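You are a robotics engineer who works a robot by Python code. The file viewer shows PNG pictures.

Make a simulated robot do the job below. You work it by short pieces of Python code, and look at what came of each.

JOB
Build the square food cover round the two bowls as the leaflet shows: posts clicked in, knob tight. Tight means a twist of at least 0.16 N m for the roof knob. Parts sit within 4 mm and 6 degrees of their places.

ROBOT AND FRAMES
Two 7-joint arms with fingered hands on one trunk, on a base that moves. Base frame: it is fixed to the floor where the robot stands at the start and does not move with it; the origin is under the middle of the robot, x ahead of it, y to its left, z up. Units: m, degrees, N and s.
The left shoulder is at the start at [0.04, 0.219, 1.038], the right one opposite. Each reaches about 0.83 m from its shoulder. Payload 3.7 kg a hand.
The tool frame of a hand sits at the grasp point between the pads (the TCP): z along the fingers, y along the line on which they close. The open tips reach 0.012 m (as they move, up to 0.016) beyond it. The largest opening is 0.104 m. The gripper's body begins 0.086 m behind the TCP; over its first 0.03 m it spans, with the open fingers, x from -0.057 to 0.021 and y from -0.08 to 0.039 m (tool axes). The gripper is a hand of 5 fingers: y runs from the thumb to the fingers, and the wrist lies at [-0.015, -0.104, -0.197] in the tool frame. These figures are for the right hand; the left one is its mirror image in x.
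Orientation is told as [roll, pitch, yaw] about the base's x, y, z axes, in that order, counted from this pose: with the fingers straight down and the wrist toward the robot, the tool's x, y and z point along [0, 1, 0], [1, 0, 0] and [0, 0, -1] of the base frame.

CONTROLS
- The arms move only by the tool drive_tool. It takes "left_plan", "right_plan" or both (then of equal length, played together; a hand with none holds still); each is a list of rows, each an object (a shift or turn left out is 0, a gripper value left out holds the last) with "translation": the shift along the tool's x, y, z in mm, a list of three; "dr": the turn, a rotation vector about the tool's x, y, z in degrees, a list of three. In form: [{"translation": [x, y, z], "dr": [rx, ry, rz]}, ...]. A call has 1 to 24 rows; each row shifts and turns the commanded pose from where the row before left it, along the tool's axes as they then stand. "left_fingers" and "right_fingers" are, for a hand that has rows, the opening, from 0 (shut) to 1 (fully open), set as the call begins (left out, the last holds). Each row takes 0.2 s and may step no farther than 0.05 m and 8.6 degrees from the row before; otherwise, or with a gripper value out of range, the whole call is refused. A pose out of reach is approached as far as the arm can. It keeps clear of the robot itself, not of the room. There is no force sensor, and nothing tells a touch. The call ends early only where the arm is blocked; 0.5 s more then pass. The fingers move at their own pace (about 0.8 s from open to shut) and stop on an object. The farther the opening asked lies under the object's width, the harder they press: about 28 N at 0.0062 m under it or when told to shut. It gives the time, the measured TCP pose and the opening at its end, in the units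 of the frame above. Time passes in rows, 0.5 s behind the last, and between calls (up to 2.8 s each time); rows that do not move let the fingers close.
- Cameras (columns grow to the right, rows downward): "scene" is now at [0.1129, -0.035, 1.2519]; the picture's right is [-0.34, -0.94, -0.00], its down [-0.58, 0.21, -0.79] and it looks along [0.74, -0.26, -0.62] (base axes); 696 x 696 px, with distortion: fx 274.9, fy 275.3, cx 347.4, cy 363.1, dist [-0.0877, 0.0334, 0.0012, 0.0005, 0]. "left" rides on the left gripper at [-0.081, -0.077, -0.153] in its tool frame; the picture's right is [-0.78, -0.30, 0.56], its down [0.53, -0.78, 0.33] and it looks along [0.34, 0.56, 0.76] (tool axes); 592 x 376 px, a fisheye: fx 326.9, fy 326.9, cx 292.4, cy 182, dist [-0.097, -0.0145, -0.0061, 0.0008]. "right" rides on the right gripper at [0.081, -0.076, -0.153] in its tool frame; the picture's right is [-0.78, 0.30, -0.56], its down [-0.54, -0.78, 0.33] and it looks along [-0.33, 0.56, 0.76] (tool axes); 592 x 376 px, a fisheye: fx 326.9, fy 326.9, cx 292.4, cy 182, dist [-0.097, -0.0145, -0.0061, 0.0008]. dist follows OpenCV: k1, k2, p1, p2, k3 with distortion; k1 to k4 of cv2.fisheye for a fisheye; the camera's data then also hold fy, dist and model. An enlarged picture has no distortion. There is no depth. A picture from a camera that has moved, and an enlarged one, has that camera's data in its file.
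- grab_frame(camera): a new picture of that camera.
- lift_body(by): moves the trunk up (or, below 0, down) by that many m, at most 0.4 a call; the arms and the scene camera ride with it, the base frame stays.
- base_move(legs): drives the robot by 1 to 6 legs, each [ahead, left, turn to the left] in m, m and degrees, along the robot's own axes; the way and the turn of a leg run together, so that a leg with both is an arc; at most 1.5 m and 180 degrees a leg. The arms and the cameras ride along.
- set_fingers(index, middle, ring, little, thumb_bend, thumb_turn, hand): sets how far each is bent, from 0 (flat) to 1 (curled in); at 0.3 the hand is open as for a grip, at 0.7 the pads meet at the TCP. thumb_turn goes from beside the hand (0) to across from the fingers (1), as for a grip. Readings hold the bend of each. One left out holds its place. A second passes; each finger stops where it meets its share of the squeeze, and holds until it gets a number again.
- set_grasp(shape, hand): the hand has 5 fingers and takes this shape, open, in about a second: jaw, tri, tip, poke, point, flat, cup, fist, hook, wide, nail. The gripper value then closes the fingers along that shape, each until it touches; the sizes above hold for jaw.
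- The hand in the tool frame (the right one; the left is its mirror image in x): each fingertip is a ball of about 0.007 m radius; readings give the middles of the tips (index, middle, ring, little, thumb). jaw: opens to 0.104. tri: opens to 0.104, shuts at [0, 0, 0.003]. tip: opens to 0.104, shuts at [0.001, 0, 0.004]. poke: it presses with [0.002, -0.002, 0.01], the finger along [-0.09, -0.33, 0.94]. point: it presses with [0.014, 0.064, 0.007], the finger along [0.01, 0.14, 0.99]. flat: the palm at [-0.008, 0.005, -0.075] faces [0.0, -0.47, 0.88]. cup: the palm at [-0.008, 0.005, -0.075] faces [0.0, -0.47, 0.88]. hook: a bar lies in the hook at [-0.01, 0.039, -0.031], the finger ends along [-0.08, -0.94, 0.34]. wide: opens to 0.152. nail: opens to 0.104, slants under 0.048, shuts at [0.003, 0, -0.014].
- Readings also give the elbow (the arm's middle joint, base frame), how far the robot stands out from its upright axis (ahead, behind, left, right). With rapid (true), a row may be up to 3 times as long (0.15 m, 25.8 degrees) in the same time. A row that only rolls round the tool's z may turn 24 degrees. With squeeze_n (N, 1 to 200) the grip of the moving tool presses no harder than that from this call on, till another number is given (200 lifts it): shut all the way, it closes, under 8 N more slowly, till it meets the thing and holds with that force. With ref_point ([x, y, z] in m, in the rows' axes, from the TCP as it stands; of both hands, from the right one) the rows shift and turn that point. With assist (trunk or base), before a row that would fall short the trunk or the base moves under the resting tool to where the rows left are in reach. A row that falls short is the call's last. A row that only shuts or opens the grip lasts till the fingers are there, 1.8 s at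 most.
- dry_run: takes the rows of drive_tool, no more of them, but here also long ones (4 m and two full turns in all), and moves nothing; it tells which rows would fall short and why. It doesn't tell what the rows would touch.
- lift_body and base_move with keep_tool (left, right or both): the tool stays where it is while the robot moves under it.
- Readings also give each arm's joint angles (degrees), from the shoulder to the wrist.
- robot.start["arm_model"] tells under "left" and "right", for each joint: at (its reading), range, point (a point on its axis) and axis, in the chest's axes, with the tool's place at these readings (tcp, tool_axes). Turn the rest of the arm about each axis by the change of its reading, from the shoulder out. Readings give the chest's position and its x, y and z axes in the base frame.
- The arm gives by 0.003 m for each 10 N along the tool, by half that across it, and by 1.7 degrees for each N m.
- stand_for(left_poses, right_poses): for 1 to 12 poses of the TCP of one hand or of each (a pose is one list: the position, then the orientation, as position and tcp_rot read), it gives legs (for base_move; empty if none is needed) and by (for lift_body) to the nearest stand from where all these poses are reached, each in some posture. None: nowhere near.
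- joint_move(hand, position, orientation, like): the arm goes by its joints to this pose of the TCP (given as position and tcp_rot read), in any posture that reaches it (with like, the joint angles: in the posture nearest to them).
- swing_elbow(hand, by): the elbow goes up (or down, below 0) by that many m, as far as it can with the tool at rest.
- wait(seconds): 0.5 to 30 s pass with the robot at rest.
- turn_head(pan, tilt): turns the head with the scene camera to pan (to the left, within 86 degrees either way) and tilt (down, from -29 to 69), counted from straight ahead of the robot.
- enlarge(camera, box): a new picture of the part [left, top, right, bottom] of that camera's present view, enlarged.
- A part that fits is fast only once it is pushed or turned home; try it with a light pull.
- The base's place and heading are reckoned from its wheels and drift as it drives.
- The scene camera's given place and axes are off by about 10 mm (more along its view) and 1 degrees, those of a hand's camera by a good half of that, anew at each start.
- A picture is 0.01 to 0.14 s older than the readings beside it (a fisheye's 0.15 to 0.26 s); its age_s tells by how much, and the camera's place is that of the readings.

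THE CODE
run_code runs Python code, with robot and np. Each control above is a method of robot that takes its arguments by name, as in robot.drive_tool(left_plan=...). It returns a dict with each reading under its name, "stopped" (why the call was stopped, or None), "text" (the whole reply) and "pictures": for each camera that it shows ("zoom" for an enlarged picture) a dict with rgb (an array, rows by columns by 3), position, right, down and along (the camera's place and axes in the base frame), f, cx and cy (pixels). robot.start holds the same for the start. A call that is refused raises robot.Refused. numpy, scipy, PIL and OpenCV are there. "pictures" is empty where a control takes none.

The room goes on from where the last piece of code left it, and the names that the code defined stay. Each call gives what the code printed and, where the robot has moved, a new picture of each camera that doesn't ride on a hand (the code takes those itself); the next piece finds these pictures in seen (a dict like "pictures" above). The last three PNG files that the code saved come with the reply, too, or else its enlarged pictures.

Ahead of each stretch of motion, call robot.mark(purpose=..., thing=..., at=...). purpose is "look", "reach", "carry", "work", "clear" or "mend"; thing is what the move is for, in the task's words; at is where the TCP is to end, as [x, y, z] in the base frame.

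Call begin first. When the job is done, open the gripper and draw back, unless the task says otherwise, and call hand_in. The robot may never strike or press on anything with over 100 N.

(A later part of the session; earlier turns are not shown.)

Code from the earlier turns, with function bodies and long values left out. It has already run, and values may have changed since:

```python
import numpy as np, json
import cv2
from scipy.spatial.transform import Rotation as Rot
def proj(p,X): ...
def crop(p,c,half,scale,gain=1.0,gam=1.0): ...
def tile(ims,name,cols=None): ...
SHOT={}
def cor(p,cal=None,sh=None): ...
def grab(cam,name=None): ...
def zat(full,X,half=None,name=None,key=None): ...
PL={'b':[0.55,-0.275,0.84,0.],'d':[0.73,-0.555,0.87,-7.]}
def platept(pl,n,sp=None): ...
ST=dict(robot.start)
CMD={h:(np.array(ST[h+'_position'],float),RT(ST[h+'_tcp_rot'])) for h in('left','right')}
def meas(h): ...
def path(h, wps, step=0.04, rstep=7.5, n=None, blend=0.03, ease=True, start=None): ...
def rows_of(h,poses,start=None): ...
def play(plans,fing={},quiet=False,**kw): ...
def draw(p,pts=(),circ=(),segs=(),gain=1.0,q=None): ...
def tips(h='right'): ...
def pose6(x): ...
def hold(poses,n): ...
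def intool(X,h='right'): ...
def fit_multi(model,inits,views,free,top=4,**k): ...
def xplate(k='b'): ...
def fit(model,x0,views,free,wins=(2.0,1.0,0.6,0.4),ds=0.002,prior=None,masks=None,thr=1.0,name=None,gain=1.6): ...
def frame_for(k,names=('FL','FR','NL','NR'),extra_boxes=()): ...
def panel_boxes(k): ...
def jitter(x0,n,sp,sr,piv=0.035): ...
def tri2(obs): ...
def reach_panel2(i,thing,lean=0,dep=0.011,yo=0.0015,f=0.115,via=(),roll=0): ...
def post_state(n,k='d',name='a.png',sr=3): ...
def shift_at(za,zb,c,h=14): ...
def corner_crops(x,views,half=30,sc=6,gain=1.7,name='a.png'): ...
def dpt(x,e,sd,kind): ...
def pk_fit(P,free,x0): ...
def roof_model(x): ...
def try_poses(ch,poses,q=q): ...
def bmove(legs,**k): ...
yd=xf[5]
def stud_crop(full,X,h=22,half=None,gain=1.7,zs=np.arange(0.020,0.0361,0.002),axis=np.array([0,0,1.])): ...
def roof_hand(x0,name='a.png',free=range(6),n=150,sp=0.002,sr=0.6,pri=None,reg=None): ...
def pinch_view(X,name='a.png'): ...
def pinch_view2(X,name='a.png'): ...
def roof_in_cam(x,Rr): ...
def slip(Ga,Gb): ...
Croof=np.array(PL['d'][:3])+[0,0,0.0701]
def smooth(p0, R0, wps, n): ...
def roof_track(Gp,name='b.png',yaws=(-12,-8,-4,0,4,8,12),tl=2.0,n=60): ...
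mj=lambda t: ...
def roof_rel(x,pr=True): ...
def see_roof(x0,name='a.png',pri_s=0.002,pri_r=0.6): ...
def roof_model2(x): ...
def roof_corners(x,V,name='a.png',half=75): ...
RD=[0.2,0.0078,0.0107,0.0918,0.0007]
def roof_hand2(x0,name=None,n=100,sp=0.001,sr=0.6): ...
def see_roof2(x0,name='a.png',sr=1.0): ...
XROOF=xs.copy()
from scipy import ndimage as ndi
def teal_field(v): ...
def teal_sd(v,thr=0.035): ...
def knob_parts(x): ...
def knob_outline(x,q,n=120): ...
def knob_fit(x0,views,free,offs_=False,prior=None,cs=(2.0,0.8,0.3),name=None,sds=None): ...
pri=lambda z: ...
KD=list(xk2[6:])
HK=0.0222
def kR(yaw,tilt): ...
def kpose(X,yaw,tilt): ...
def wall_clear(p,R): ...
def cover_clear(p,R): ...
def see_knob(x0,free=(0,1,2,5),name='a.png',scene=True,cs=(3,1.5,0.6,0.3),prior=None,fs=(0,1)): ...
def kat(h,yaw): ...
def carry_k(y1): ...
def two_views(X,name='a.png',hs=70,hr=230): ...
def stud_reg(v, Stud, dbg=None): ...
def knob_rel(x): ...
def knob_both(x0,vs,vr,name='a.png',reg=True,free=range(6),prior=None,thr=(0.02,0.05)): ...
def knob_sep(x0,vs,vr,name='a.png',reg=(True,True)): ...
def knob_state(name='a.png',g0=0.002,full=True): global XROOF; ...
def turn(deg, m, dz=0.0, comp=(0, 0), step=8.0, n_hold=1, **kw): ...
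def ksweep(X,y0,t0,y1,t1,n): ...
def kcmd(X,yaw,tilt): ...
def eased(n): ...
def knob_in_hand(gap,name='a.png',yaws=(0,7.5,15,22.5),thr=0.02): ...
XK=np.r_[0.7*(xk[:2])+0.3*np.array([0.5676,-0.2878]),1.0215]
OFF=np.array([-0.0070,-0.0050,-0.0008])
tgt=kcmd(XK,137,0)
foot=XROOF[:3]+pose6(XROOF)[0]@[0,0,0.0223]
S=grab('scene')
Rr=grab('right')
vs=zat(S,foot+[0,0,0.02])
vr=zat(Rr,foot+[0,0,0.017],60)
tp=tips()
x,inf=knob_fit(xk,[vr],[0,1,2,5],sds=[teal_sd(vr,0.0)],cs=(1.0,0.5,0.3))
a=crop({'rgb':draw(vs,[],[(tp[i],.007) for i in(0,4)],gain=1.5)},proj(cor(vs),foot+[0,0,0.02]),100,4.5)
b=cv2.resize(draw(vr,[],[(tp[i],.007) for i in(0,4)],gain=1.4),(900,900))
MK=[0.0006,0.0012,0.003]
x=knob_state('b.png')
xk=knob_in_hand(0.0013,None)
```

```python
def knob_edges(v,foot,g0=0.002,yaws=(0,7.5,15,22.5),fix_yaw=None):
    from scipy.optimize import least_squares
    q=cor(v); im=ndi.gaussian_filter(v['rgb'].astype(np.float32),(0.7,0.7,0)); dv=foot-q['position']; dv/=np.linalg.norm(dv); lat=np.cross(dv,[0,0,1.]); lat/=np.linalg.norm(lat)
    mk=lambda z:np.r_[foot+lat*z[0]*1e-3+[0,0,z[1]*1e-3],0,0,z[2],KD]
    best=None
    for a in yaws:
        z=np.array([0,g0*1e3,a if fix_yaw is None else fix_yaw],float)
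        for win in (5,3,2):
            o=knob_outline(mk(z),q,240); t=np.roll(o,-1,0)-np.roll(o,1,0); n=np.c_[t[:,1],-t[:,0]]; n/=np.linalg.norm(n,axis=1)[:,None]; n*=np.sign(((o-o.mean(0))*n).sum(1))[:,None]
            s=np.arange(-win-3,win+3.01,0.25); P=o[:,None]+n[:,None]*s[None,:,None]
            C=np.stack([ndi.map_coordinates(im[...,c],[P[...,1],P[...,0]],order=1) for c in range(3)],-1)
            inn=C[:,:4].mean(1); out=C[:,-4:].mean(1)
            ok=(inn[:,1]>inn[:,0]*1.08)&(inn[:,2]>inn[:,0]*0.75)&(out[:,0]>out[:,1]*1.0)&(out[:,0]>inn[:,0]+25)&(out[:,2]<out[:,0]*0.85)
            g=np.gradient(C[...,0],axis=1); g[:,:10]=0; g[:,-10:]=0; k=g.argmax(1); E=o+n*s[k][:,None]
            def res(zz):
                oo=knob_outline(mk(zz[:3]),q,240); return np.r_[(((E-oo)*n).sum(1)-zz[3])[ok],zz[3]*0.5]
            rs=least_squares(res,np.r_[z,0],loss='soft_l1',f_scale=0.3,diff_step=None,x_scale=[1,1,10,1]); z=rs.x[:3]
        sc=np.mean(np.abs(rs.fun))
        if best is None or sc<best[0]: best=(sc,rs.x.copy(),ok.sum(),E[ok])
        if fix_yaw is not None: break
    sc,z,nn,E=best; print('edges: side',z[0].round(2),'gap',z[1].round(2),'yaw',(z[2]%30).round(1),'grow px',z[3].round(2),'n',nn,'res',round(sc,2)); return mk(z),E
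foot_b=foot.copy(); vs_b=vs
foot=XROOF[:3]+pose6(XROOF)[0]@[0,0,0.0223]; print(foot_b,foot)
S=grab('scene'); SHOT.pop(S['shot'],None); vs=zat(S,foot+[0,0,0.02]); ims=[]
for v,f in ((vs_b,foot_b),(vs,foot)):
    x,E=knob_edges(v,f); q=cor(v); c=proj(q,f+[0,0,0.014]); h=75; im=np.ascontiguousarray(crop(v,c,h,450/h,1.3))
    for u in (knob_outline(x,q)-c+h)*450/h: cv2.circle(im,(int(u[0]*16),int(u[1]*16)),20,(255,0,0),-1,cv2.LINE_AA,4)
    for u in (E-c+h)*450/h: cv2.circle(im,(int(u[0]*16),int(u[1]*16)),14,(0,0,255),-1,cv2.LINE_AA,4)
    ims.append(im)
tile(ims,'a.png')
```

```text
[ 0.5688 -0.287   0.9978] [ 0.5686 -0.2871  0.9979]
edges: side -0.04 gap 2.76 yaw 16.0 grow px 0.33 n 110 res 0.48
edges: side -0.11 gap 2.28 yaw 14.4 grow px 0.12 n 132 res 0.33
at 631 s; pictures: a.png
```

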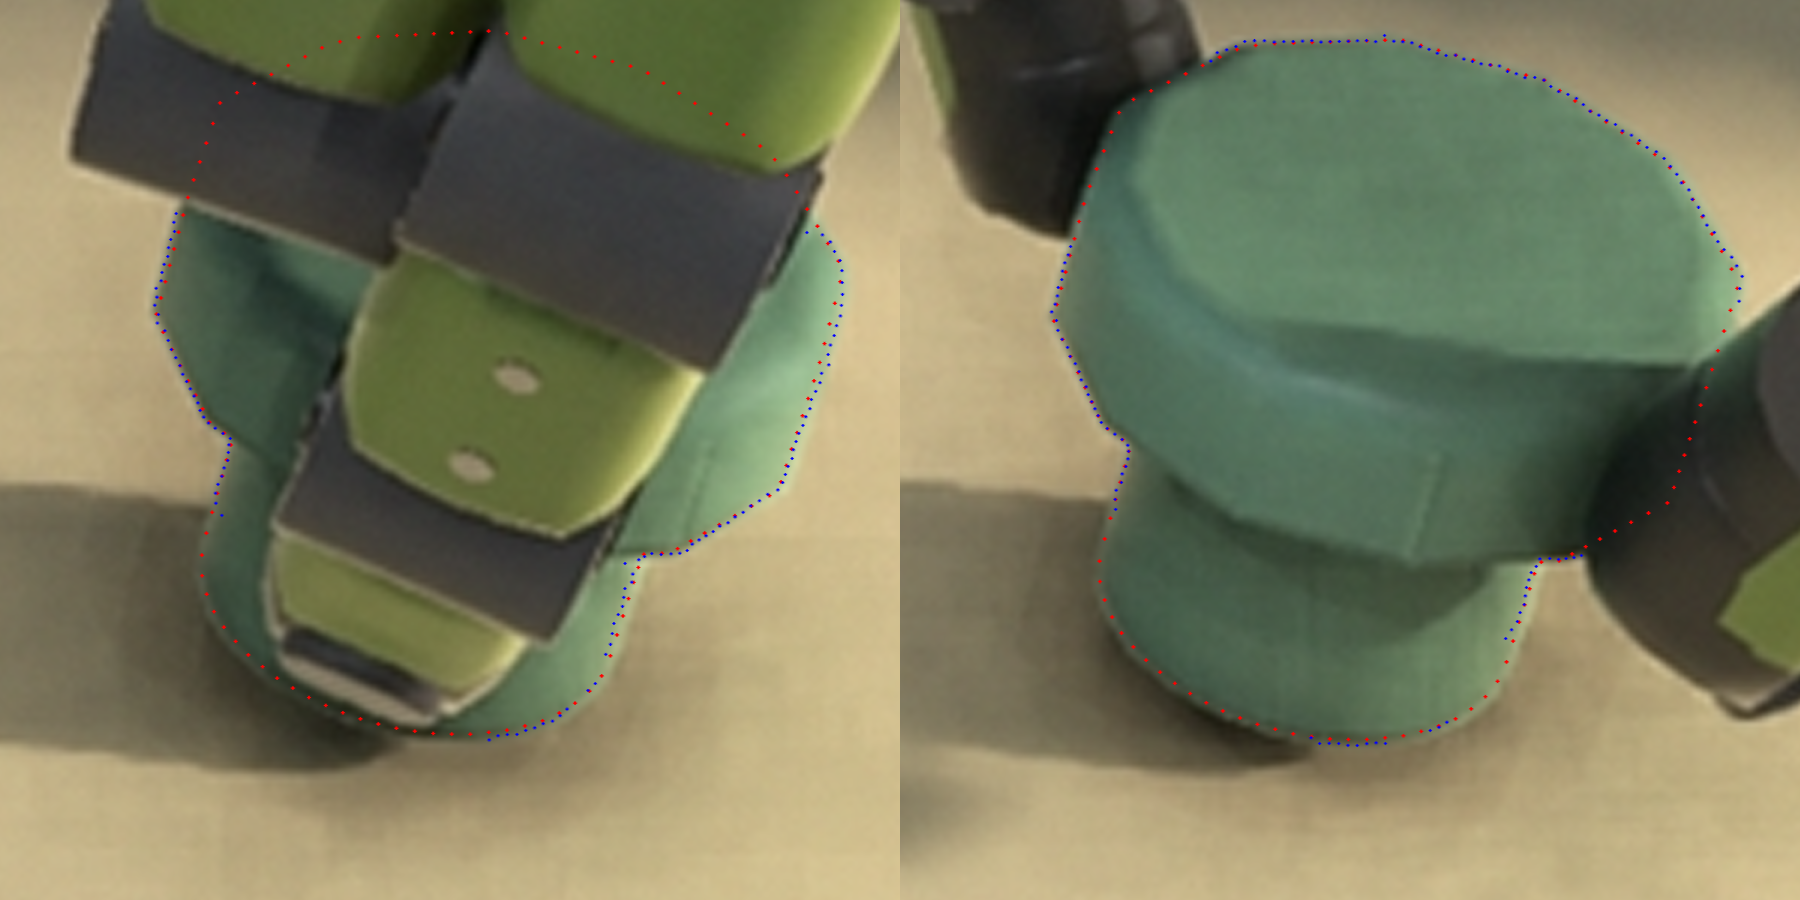

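```python
LOG=[]
def kstate(name='a.png',g=0.0015):
    global XROOF,xk,vs,vr,foot
    S=grab('scene'); SHOT.pop(S['shot'],None); x0=np.r_[XROOF[:6],RD]
    V=[zat(S,platept(PL['d'],n)+[0,0,0.04]) for n in('NL','NR','FL')]+[zat(S,x0[:3]+[0.02,-0.01,0.02])]
    xs,info=fit_multi(roof_model2,jitter(x0,120,0.0008,0.3,0.01),V,range(6),wins=(1.5,0.8,0.5,0.3),thr=0.8,top=3); XROOF=xs.copy()
    fm=frame_for('d',names=('NL','NR','FL'),extra_boxes=panel_boxes('d')+[((-0.1,-0.1,0.0701),(0.1,0.1,0.1))]); xf0=xplate('d')[:6]
    xf,i2=fit(fm,xf0,V[:3],range(6),wins=(2,1,0.6,0.4))
    print('roof-ref',((xs[:3]-Croof)*1e3).round(1),(xs[3:6]-[0,0,yd]).round(2),info['med'],'| deck-ref',((xf[:3]-xf0[:3])*1e3).round(1),(xf[3:6]-xf0[3:6]).round(2),i2['med'])
    foot=xs[:3]+pose6(xs)[0]@[0,0,0.0223]; vs=zat(S,foot+[0,0,0.02])
    xk=knob_in_hand(g,None)
    try: x,E=knob_edges(vs,foot,g,fix_yaw=xk[5])
    except Exception as e: print(e); x=xk; E=np.zeros((0,2))
    q=cor(vs); c=proj(q,foot+[0,0,0.014]); h=75; im=np.ascontiguousarray(crop(vs,c,h,400/h,1.3))
    for u in (knob_outline(x,q)-c+h)*400/h: cv2.circle(im,(int(u[0]*16),int(u[1]*16)),20,(255,0,0),-1,cv2.LINE_AA,4)
    Rr=grab('right'); SHOT.pop(Rr['shot'],None); vr=zat(Rr,foot+[0,0,0.017],58)
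    if name: tile([im,crop(vr,(296,296),296,800/592,1.2)],name)
    o=dict(t=ST['clock'],hand=ST['right_tcp_rot'][2],rel=(xk[5]-ST['right_tcp_rot'][2]+15)%30-15,kyaw=xk[5]%30,gap=(x[2]-foot[2])*1e3,ryaw=xs[5]-yd,rsh=(xs[:3]-Croof)*1e3,rmed=info['med'],vs=vs,vr=vr,foot=foot); LOG.append(o); return o
r=turn(60,MK,dz=-0.0003,comp=(0.0,0.0),n_hold=1); o=kstate('b.png')
if r and abs(o['rel']+2)<3 and abs(o['ryaw'])<1 and np.linalg.norm(o['rsh'][:2]-[-0.7,1.0])<1.8:
    r=turn(57,MK,dz=-0.0003,comp=(0.0,0.0),n_hold=1); o=kstate('a.png')
```

```text
t=632.9 right pos [ 0.5643 -0.2855  1.0239] rot [0.3, -0.2, -42.7] gap 0.0302 | meas-cmd mm [-7.2 -4.4 -0.3] deg [ 0.08 -0.35  0.3 ] stopped None
[-0.0008, 0.0216, 0.004] [-0.0078, -0.0018, -0.0595] [0.0002, -0.0206, 0.0031] [129.6, 67.4, -115.2, 128.6, 71.7, -96.2, 98.4]
roof-ref [-1.2  2.2  1. ] [-0.03  0.14 -0.22] 0.056 | deck-ref [-0.6  1.   1.9] [-0.22  0.24 -0.03] 0.108
hand cam: knob-foot mm [-0.6 -1.6  1.8] yaw mod 30 16.3 rel. to hand 29.0 0.127 0.81 | rim middle [ 0.5675 -0.288   1.022 ] in tool [0.3 4.  1.9]
edges: side -0.06 gap 2.23 yaw 15.2 grow px 0.46 n 113 res 0.32
t=635.4 right pos [ 0.5668 -0.2843  1.0242] rot [-0.1, 0.0, -100.0] gap 0.0306 | meas-cmd mm [-5.6 -4.1  0.3] deg [ 0.02  0.1  -0.  ] stopped None
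[-0.0008, 0.0216, 0.004] [-0.0078, -0.0018, -0.0595] [0.0002, -0.0206, 0.0031] [130.1, 45.9, -124.7, 109.0, 96.8, -111.3, 150.4]
roof-ref [-0.9  2.9  1. ] [-0.05  0.15 -0.27] 0.064 | deck-ref [-0.2  1.1  1.4] [-0.2   0.34 -0.11] 0.168
hand cam: knob-foot mm [-2.8 -1.8  1.7] yaw mod 30 19.2 rel. to hand 29.2 0.15 0.76 | rim middle [ 0.5655 -0.2875  1.0219] in tool [-0.7  3.3  2.3]
edges: side -0.1 gap 2.05 yaw 19.8 grow px -0.07 n 121 res 0.37
at 635 s; pictures: scene, b.png, a.png
```

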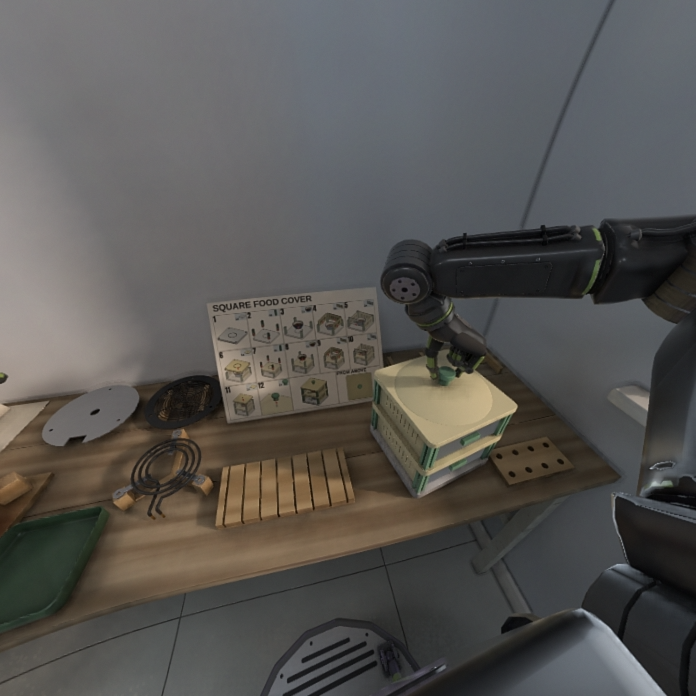

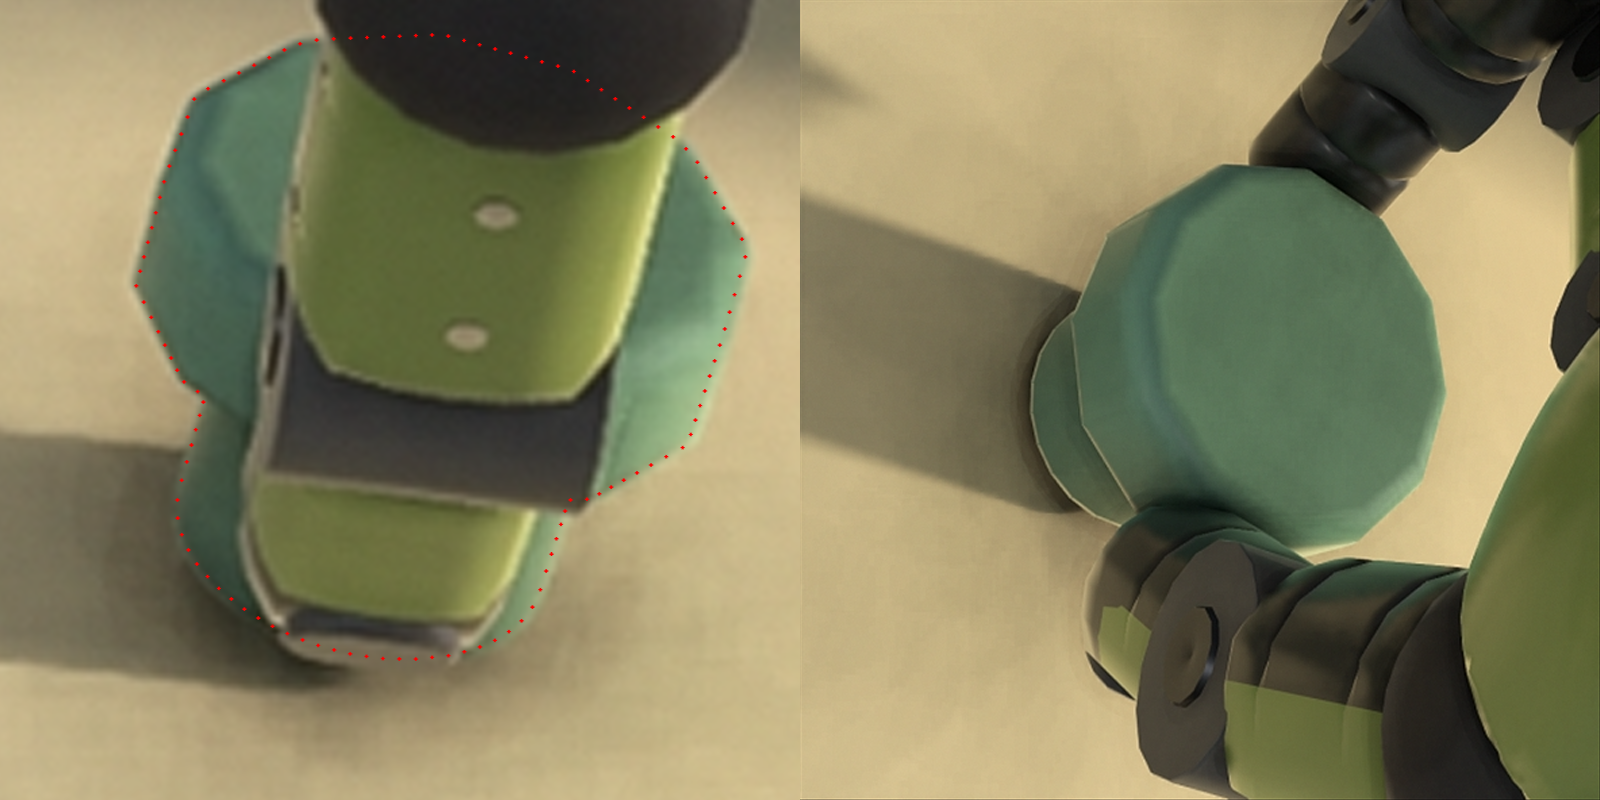

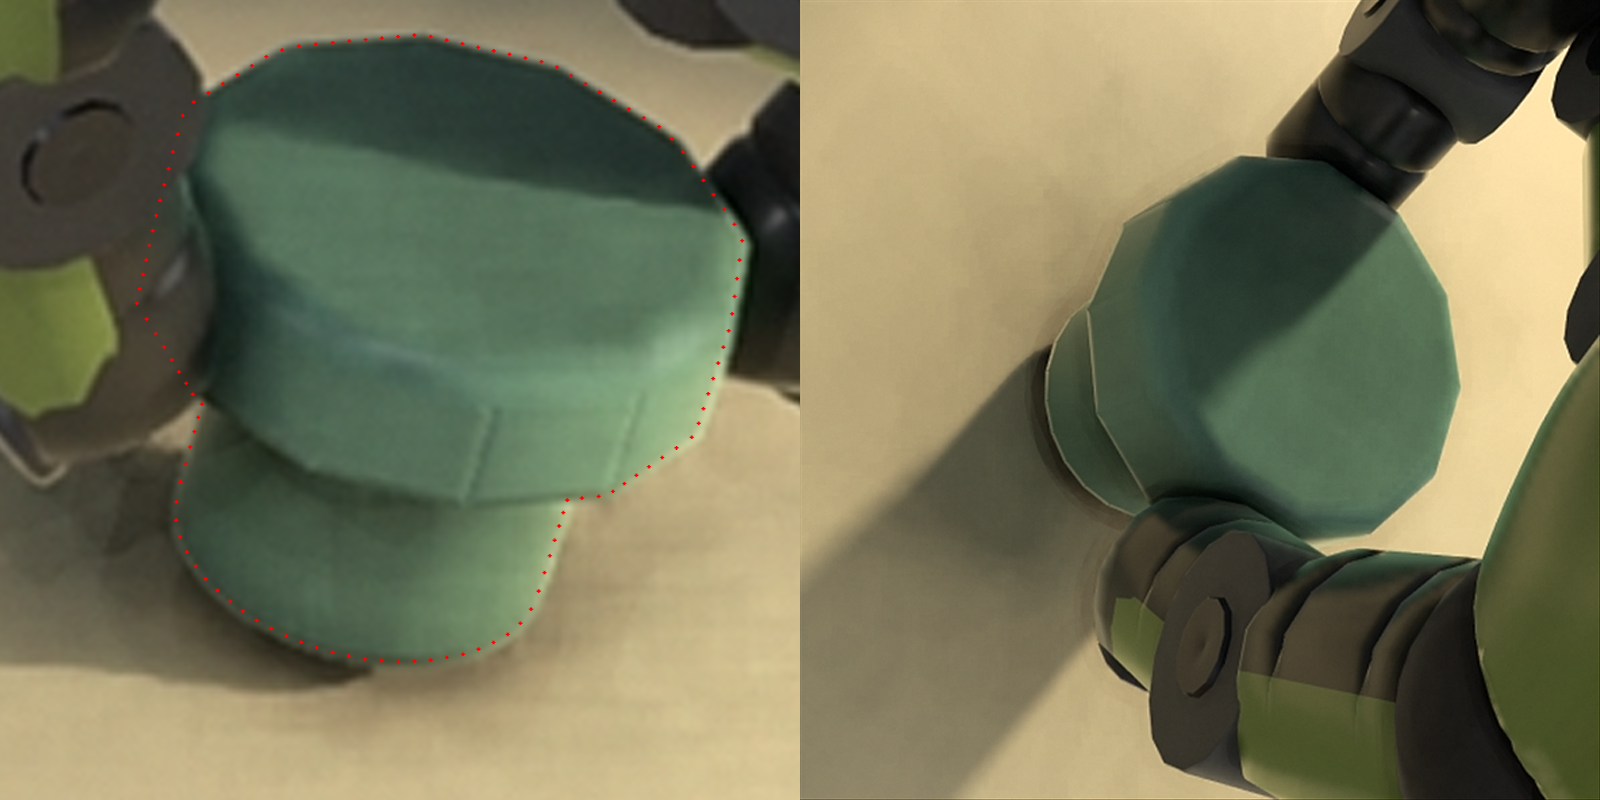

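```python
def swing_back(yaw1,tcp,f=0.5,step=14.0,off=np.array([-0.0060,-0.0050,-0.0007])):
    p0,R0=CMD['right']; y0=ST['right_tcp_rot'][2]; tot=yaw1-y0; tgt=(np.array(tcp)-off,kR(yaw1,0))
    last=[7.5,7.0,3.5]; rest=tot-sum(last); n=int(np.ceil(rest/step+0.5)); w=np.ones(n); w[0]=0.5; ang=np.cumsum(w)/w.sum()*rest
    ps=[(p0,R0@Rot.from_rotvec([0,0,-np.radians(a)]).as_matrix()) for a in ang]
    p1,R1=ps[-1]; rv=Rot.from_matrix(R1.T@tgt[1]).as_rotvec()
    ps+=[(p1+(tgt[0]-p1)*s,R1@Rot.from_rotvec(rv*s).as_matrix()) for s in np.cumsum(last)/sum(last)]
    rows=rows_of('right',ps); r=robot.dry_run(right_plan=rows); print(len(rows),r['text'][:120])
    if 'every row is in reach' not in r['text']: print(r['text']); return None
    robot.mark(purpose='reach',thing='roof knob',at=[float(v) for v in tcp])
    play({'right':[CMD['right']]},{'right':f},quiet=True)
    r=play({'right':hold(ps,1)}); print(ST['right_joint angles'],ST['right_elbow']); return r
p0,R0=CMD['right']; print(np.degrees(Rot.from_matrix(R0@kR(-100,0).T).as_rotvec()))
r=swing_back(169.5,[0.5682,-0.2866,1.0245])
if r: o=kstate('a.png',0.0015)
```

```text
[0. 0. 0.]
22 every row is in reach
right fingertips at the last pose, as now bent (base frame): [[0.546, -0.282, 1.021], [0.571, -0.2
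t=642.4 right pos [ 0.5684 -0.2878  1.0259] rot [0.0, 0.0, 169.5] gap 0.0523 | meas-cmd mm [-5.8 -6.2  0.7] deg [ 0.  0. -0.] stopped None
[119.9, 46.1, -122.1, 77.2, 134.3, -115.5, -140.9] [0.3979, -0.3964, 1.2405]
roof-ref [-1.1  1.7  0.9] [-0.    0.11 -0.17] 0.06 | deck-ref [-0.4  0.9  1.2] [ 0.08  0.15 -0.04] 0.106
hand cam: knob-foot mm [-2.  -0.2  1.5] yaw mod 30 20.2 rel. to hand 0.7 0.07 0.92 | rim middle [ 0.5662 -0.2871  1.0217] in tool [-0.3  2.3  4.2]
edges: side -0.03 gap 2.02 yaw 16.1 grow px 0.2 n 53 res 0.29
at 642 s; pictures: scene, a.png
```

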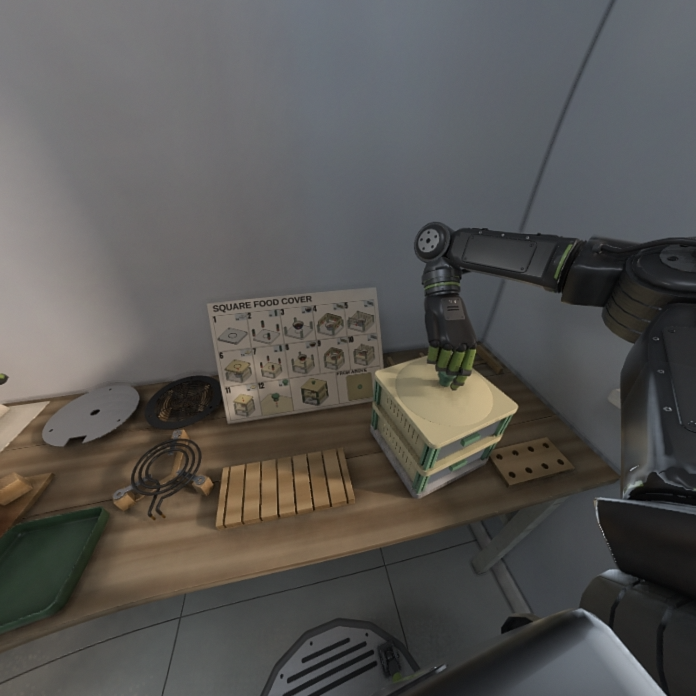

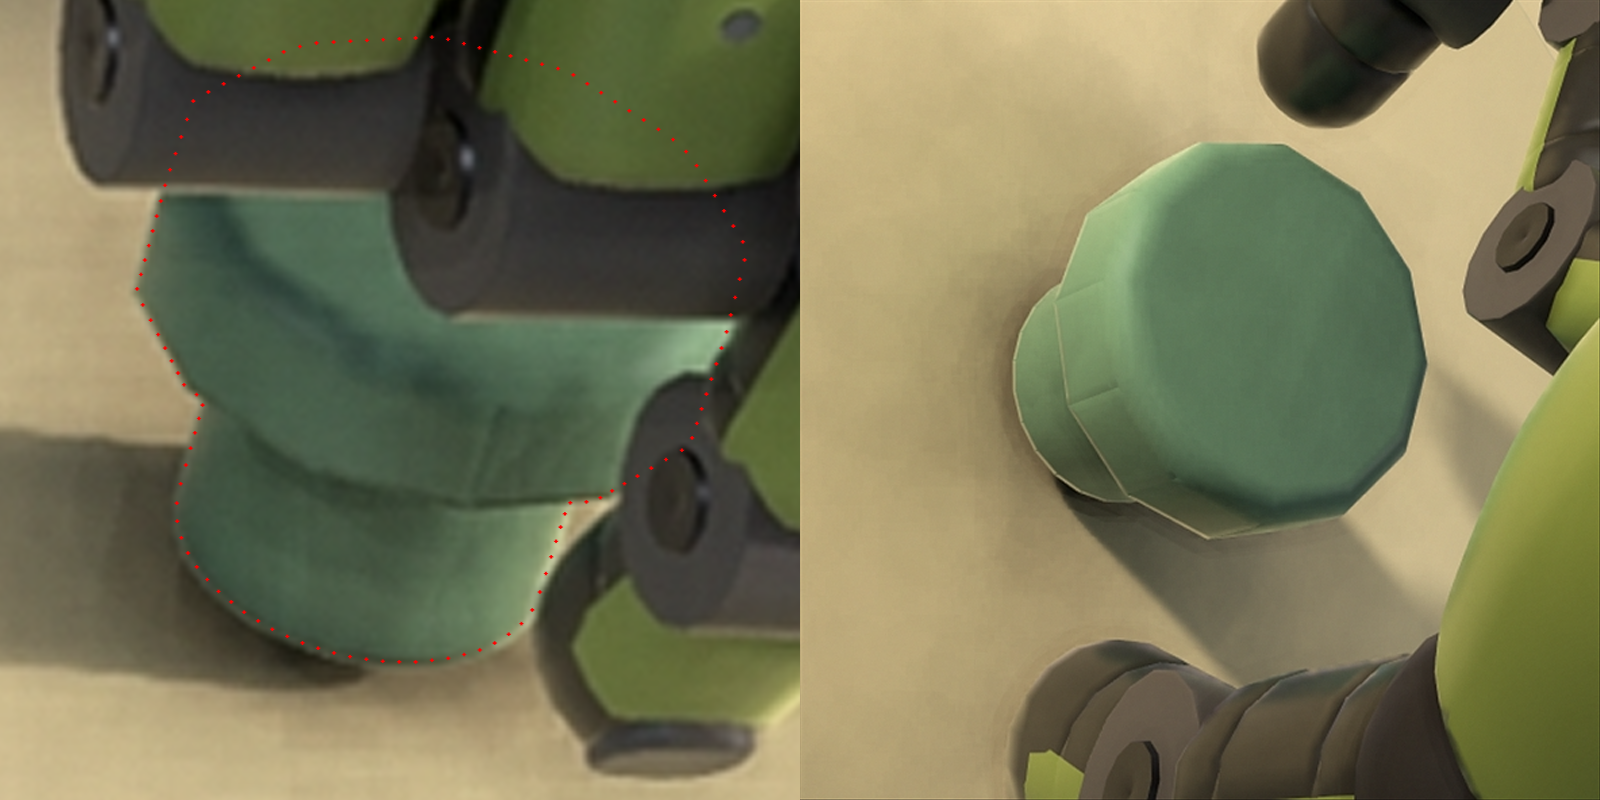

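```python
YT=np.array([-120,-100,-43,17,137,170.]); CT=np.array([[0.5725,-0.2823],[0.5724,-0.2822],[0.5720,-0.2821],[0.5718,-0.2824],[0.5735,-0.2812],[0.5742,-0.2816]])
def yaw_cmd(): R=CMD['right'][1]; return np.degrees(np.arctan2(R[1,1],R[0,1]))
def stroke(y1,dz,y0=None,dmid=0.0,step=8.3,n_hold=1,extra=(0,0),**kw):
    y0=yaw_cmd() if y0 is None else y0; p0=CMD['right'][0]; d=abs(y1-y0); n=int(np.ceil(d/step))+(1 if d>2*step else 0); w=np.ones(n)
    if d>2*step: w[0]=w[-1]=0.5
    f=lambda y:np.array([np.interp(y,YT,CT[:,0]),np.interp(y,YT,CT[:,1])])-dmid*kR(y,0)[:2,1]+np.array(extra)
    e0=p0[:2]-f(y0); ps=[]
    for s in np.cumsum(w)/w.sum():
        y=y0+(y1-y0)*s; ps.append((np.r_[f(y)+e0*max(0,1-abs(y-y0)/60),p0[2]+dz*s],kR(y,0)))
    r=robot.dry_run(right_plan=rows_of('right',ps[:24]))
    if 'every row is in reach' not in r['text']: print(r['text']); return None
    r=play({'right':hold(ps,n_hold)},**kw); t=ST['right_fingertips']; print(t[0],t[4],ST['right_joint angles']); return r
p0,R0=CMD['right']; print(p0,yaw_cmd())
play({'right':[(p0+[0,0,-0.0008],R0)]},{'right':0.5},quiet=True) if False else None
play({'right':[CMD['right']]},{'right':0.0},squeeze_n=8); t=np.array(ST['right_fingertips']); print(t[0],t[4]); DM=(t[0,1]+t[4,1])/2-0.0005
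if 0.026<ST['right_finger_gap']<0.034 and abs(DM)<0.003:
    robot.mark(purpose='work',thing='roof knob',at=[0.566,-0.2876,1.024])
    r=stroke(17,-0.0012,dmid=DM); o=kstate('a.png',0.0013)
```

```text
[ 0.5742 -0.2816  1.0252] 169.5
t=644.1 right pos [ 0.5682 -0.288   1.0258] rot [0.0, 0.0, 169.3] gap 0.0308 | meas-cmd mm [-6.  -6.4  0.6] deg [ 0.   0.  -0.2] stopped None
[0.0002 0.0226 0.0041] [-0.0002 -0.0213  0.0031]
t=648.8 right pos [ 0.5652 -0.287   1.0246] rot [0.1, -0.2, 17.3] gap 0.0303 | meas-cmd mm [-6.5 -4.6  0.6] deg [ 0.15 -0.16  0.3 ] stopped None
[0.0002, 0.0226, 0.0041] [0.0008, -0.0212, 0.003] [134.5, 84.8, -118.4, 122.3, 88.8, -66.5, 21.8]
roof-ref [0.1 0.3 1.1] [-0.01  0.02 -0.38] 0.055 | deck-ref [-0.5  1.   1.4] [ 0.16  0.12 -0.06] 0.086
hand cam: knob-foot mm [-0.4  1.   1.3] yaw mod 30 18.8 rel. to hand 1.5 0.082 0.89 | rim middle [ 0.569  -0.2872  1.0216] in tool [-1.3  3.6  3. ]
edges: side -0.09 gap 1.55 yaw 18.6 grow px 0.16 n 135 res 0.39
at 649 s; pictures: scene, a.png
```

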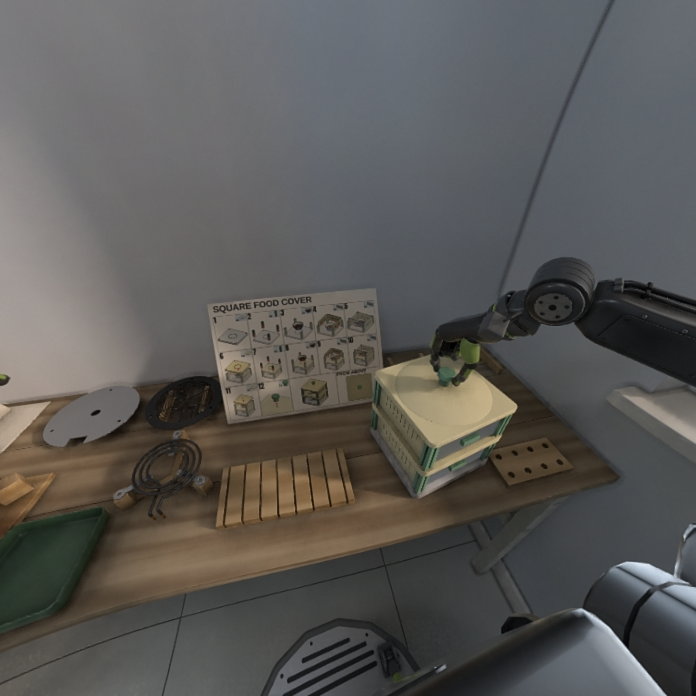

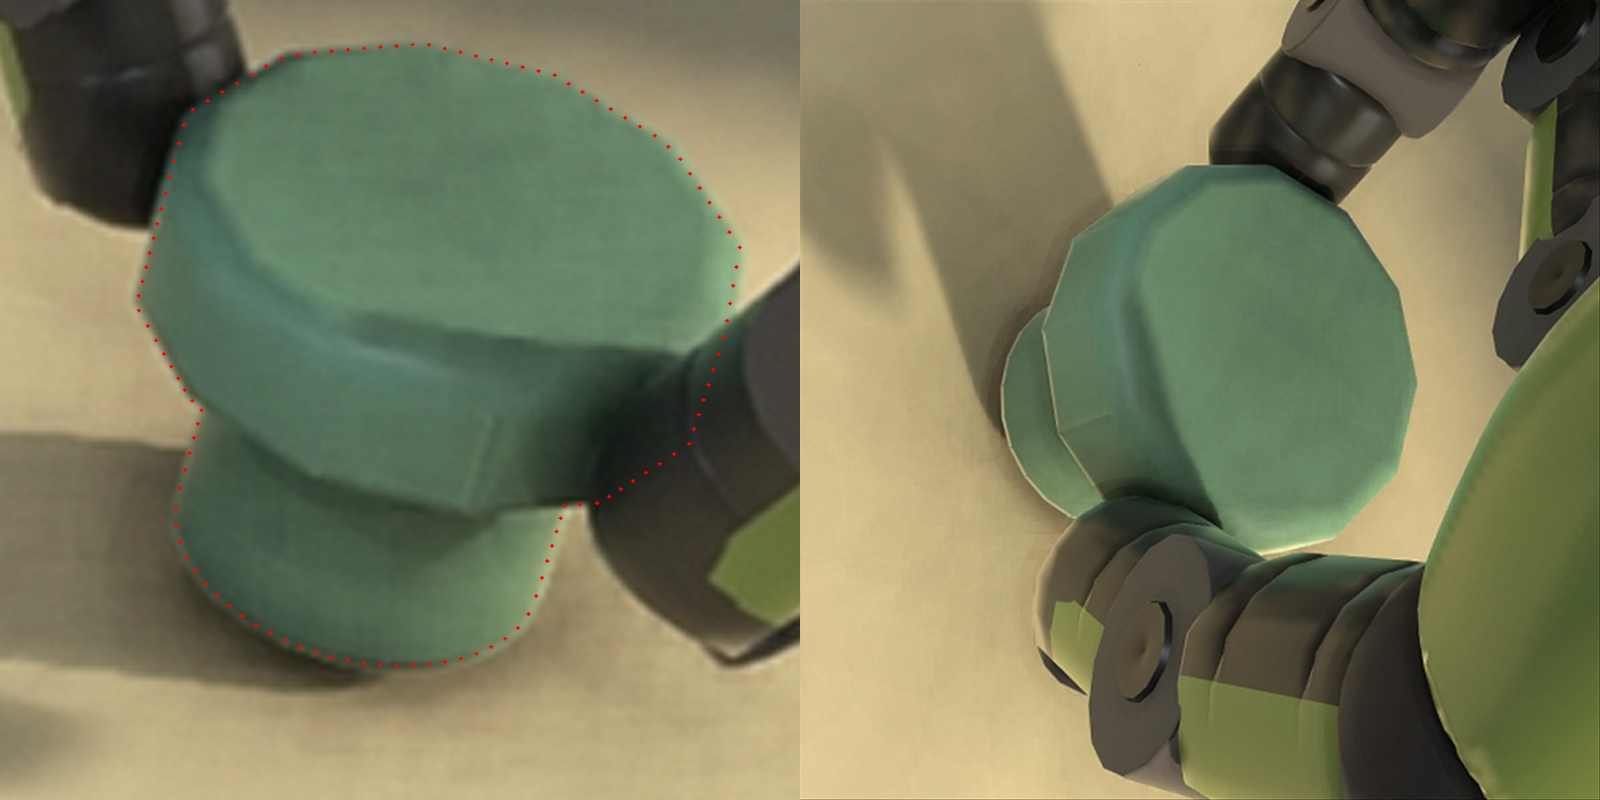

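```python
def stroke(y1,dz,y0=None,m=(0,0),step=8.3,n_hold=1,extra=(0,0),**kw):
    # m: where the knob's axis sits in the tool frame, against the first upright grip
    y0=yaw_cmd() if y0 is None else y0; p0=CMD['right'][0]; d=abs(y1-y0); n=int(np.ceil(d/step))+(1 if d>2*step else 0); w=np.ones(n)
    if d>2*step: w[0]=w[-1]=0.5
    f=lambda y:np.array([np.interp(y,YT,CT[:,0]),np.interp(y,YT,CT[:,1])])-kR(y,0)[:2,:2]@np.array(m)+np.array(extra)
    e0=p0[:2]-f(y0); ps=[]
    for s in np.cumsum(w)/w.sum():
        y=y0+(y1-y0)*s; ps.append((np.r_[f(y)+e0*max(0,1-abs(y-y0)/50),p0[2]+dz*s],kR(y,0)))
    r=robot.dry_run(right_plan=rows_of('right',ps[:24]))
    if 'every row is in reach' not in r['text']: print(r['text']); return None
    r=play({'right':hold(ps,n_hold)},**kw); t=ST['right_fingertips']; print(t[0],t[4],ST['right_joint angles']); return r
MM=(-0.0010,0.0003); rel0=o['rel']
r=stroke(-46,-0.0002,m=MM); o=kstate('b.png',0.0012)
if r and abs(o['rel']-rel0)<3 and abs(o['ryaw'])<1 and np.linalg.norm(o['rsh'][:2]-[-0.6,1.2])<2.0:
    r=stroke(-110,-0.0002,m=MM); o=kstate('a.png',0.001)
```

```text
t=651.3 right pos [ 0.5654 -0.286   1.0235] rot [0.1, -0.1, -46.3] gap 0.0299 | meas-cmd mm [-7.1 -4.8 -0.3] deg [-0.   -0.14 -0.3 ] stopped None
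[0.0, 0.022, 0.0044] [-0.0006, -0.0211, 0.003] [133.9, 64.5, -121.4, 127.5, 73.4, -95.3, 103.0]
roof-ref [-0.3  0.7  1. ] [-0.02  0.07 -0.49] 0.051 | deck-ref [-0.6  1.1  1.5] [ 0.1   0.16 -0.07] 0.081
hand cam: knob-foot mm [-1.4 -1.6  1.2] yaw mod 30 15.7 rel. to hand 2.0 0.121 0.76 | rim middle [ 0.5676 -0.2896  1.0214] in tool [-0.9  4.1  2.1]
edges: side -0.14 gap 1.41 yaw 16.9 grow px 0.43 n 127 res 0.43
t=653.6 right pos [ 0.5684 -0.2878  1.0229] rot [0.0, -0.1, -110.0] gap 0.0299 | meas-cmd mm [-5.1 -5.5 -0.7] deg [-0.09  0.03 -0.  ] stopped None
[0.0, 0.022, 0.0044] [-0.0006, -0.0211, 0.003] [129.0, 44.3, -125.6, 104.4, 101.2, -112.6, 157.3]
roof-ref [-0.9  0.6  0.9] [-0.01  0.09 -0.48] 0.058 | deck-ref [-0.7  1.   1.5] [ 0.1   0.06 -0.05] 0.093
hand cam: knob-foot mm [-1.2 -0.8  0.9] yaw mod 30 11.4 rel. to hand 1.4 0.149 0.78 | rim middle [ 0.5673 -0.2888  1.021 ] in tool [-0.7  1.3  1.9]
edges: side -0.07 gap 1.17 yaw 14.0 grow px 0.14 n 145 res 0.45
at 654 s; pictures: scene, b.png, a.png
```

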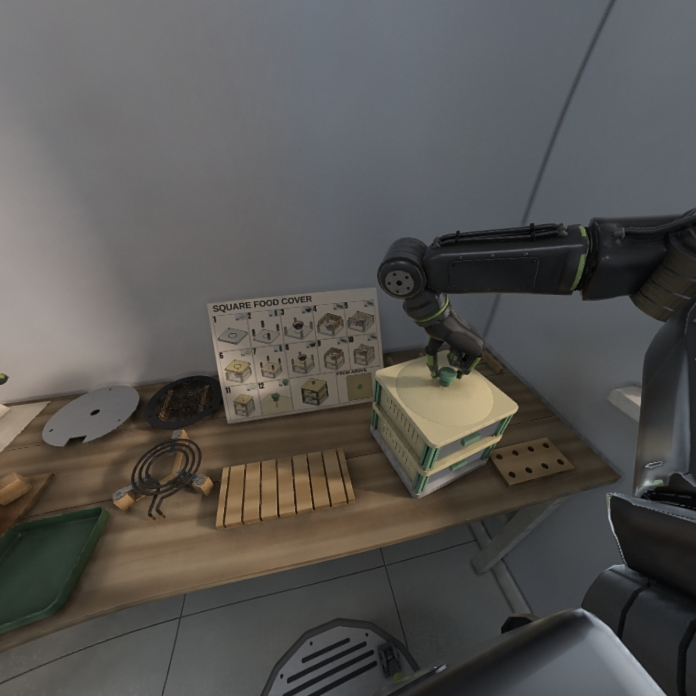

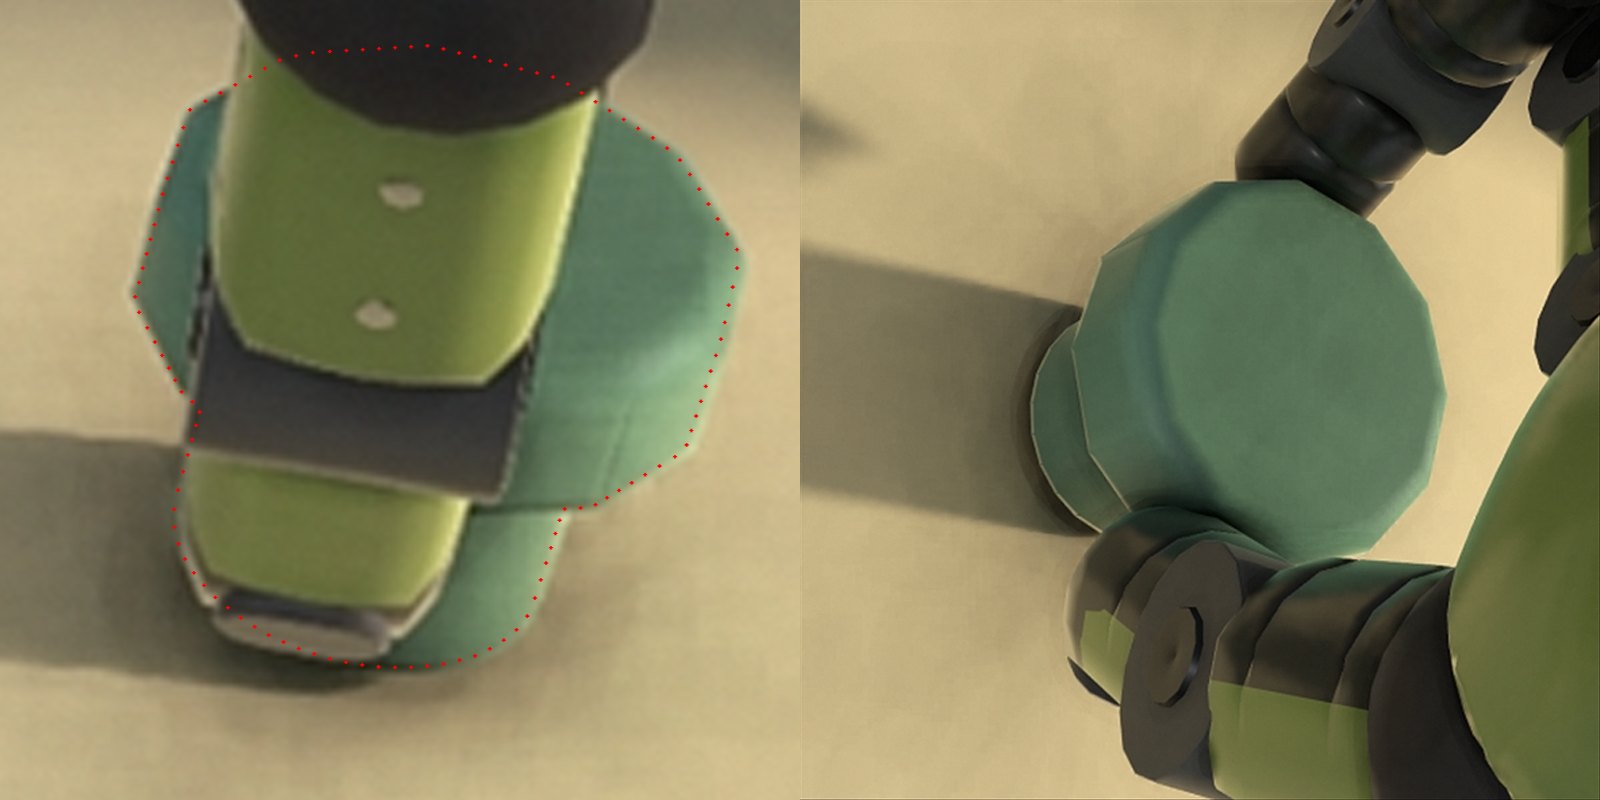

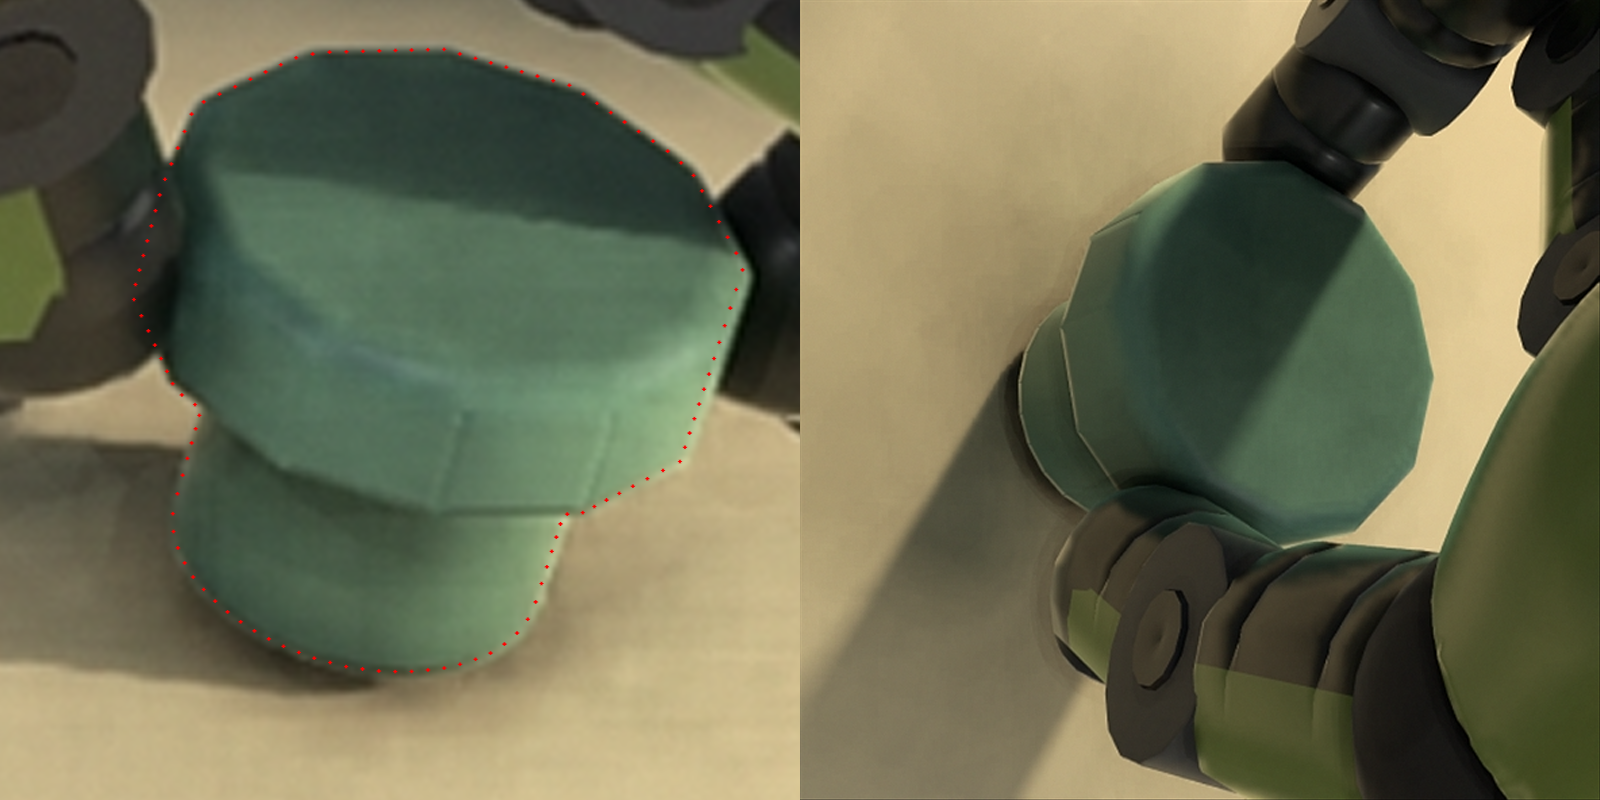

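```python
r=swing_back(161.5,[0.5684,-0.2868,1.0238])
if r:
    o=kstate('b.png',0.001); it=intool(xk[:3]+[0,0,HK])*1e3; print(it)
```

```text
22 every row is in reach
right fingertips at the last pose, as now bent (base frame): [[0.548, -0.28, 1.02], [0.573, -0.28,
t=660.0 right pos [ 0.5681 -0.2859  1.0241] rot [-0.2, -0.1, 161.7] gap 0.0526 | meas-cmd mm [-6.3 -4.1 -0.4] deg [0.22 0.03 0.2 ] stopped None
[116.6, 48.6, -116.3, 76.4, 134.5, -115.5, -132.5] [0.3919, -0.4059, 1.2231]
roof-ref [-0.5  0.6  0.9] [-0.02  0.09 -0.48] 0.058 | deck-ref [-0.5  1.   1.4] [ 0.05  0.12 -0.06] 0.088
hand cam: knob-foot mm [-3.5  2.6  1.3] yaw mod 30 13.2 rel. to hand 1.5 0.173 0.92 | rim middle [ 0.5653 -0.2854  1.0214] in tool [0.4 2.8 2.7]
edges: side 0.34 gap 1.57 yaw 10.2 grow px 1.42 n 51 res 0.3
[0.4145 2.8226 2.7334]
at 660 s; pictures: scene, b.png
```

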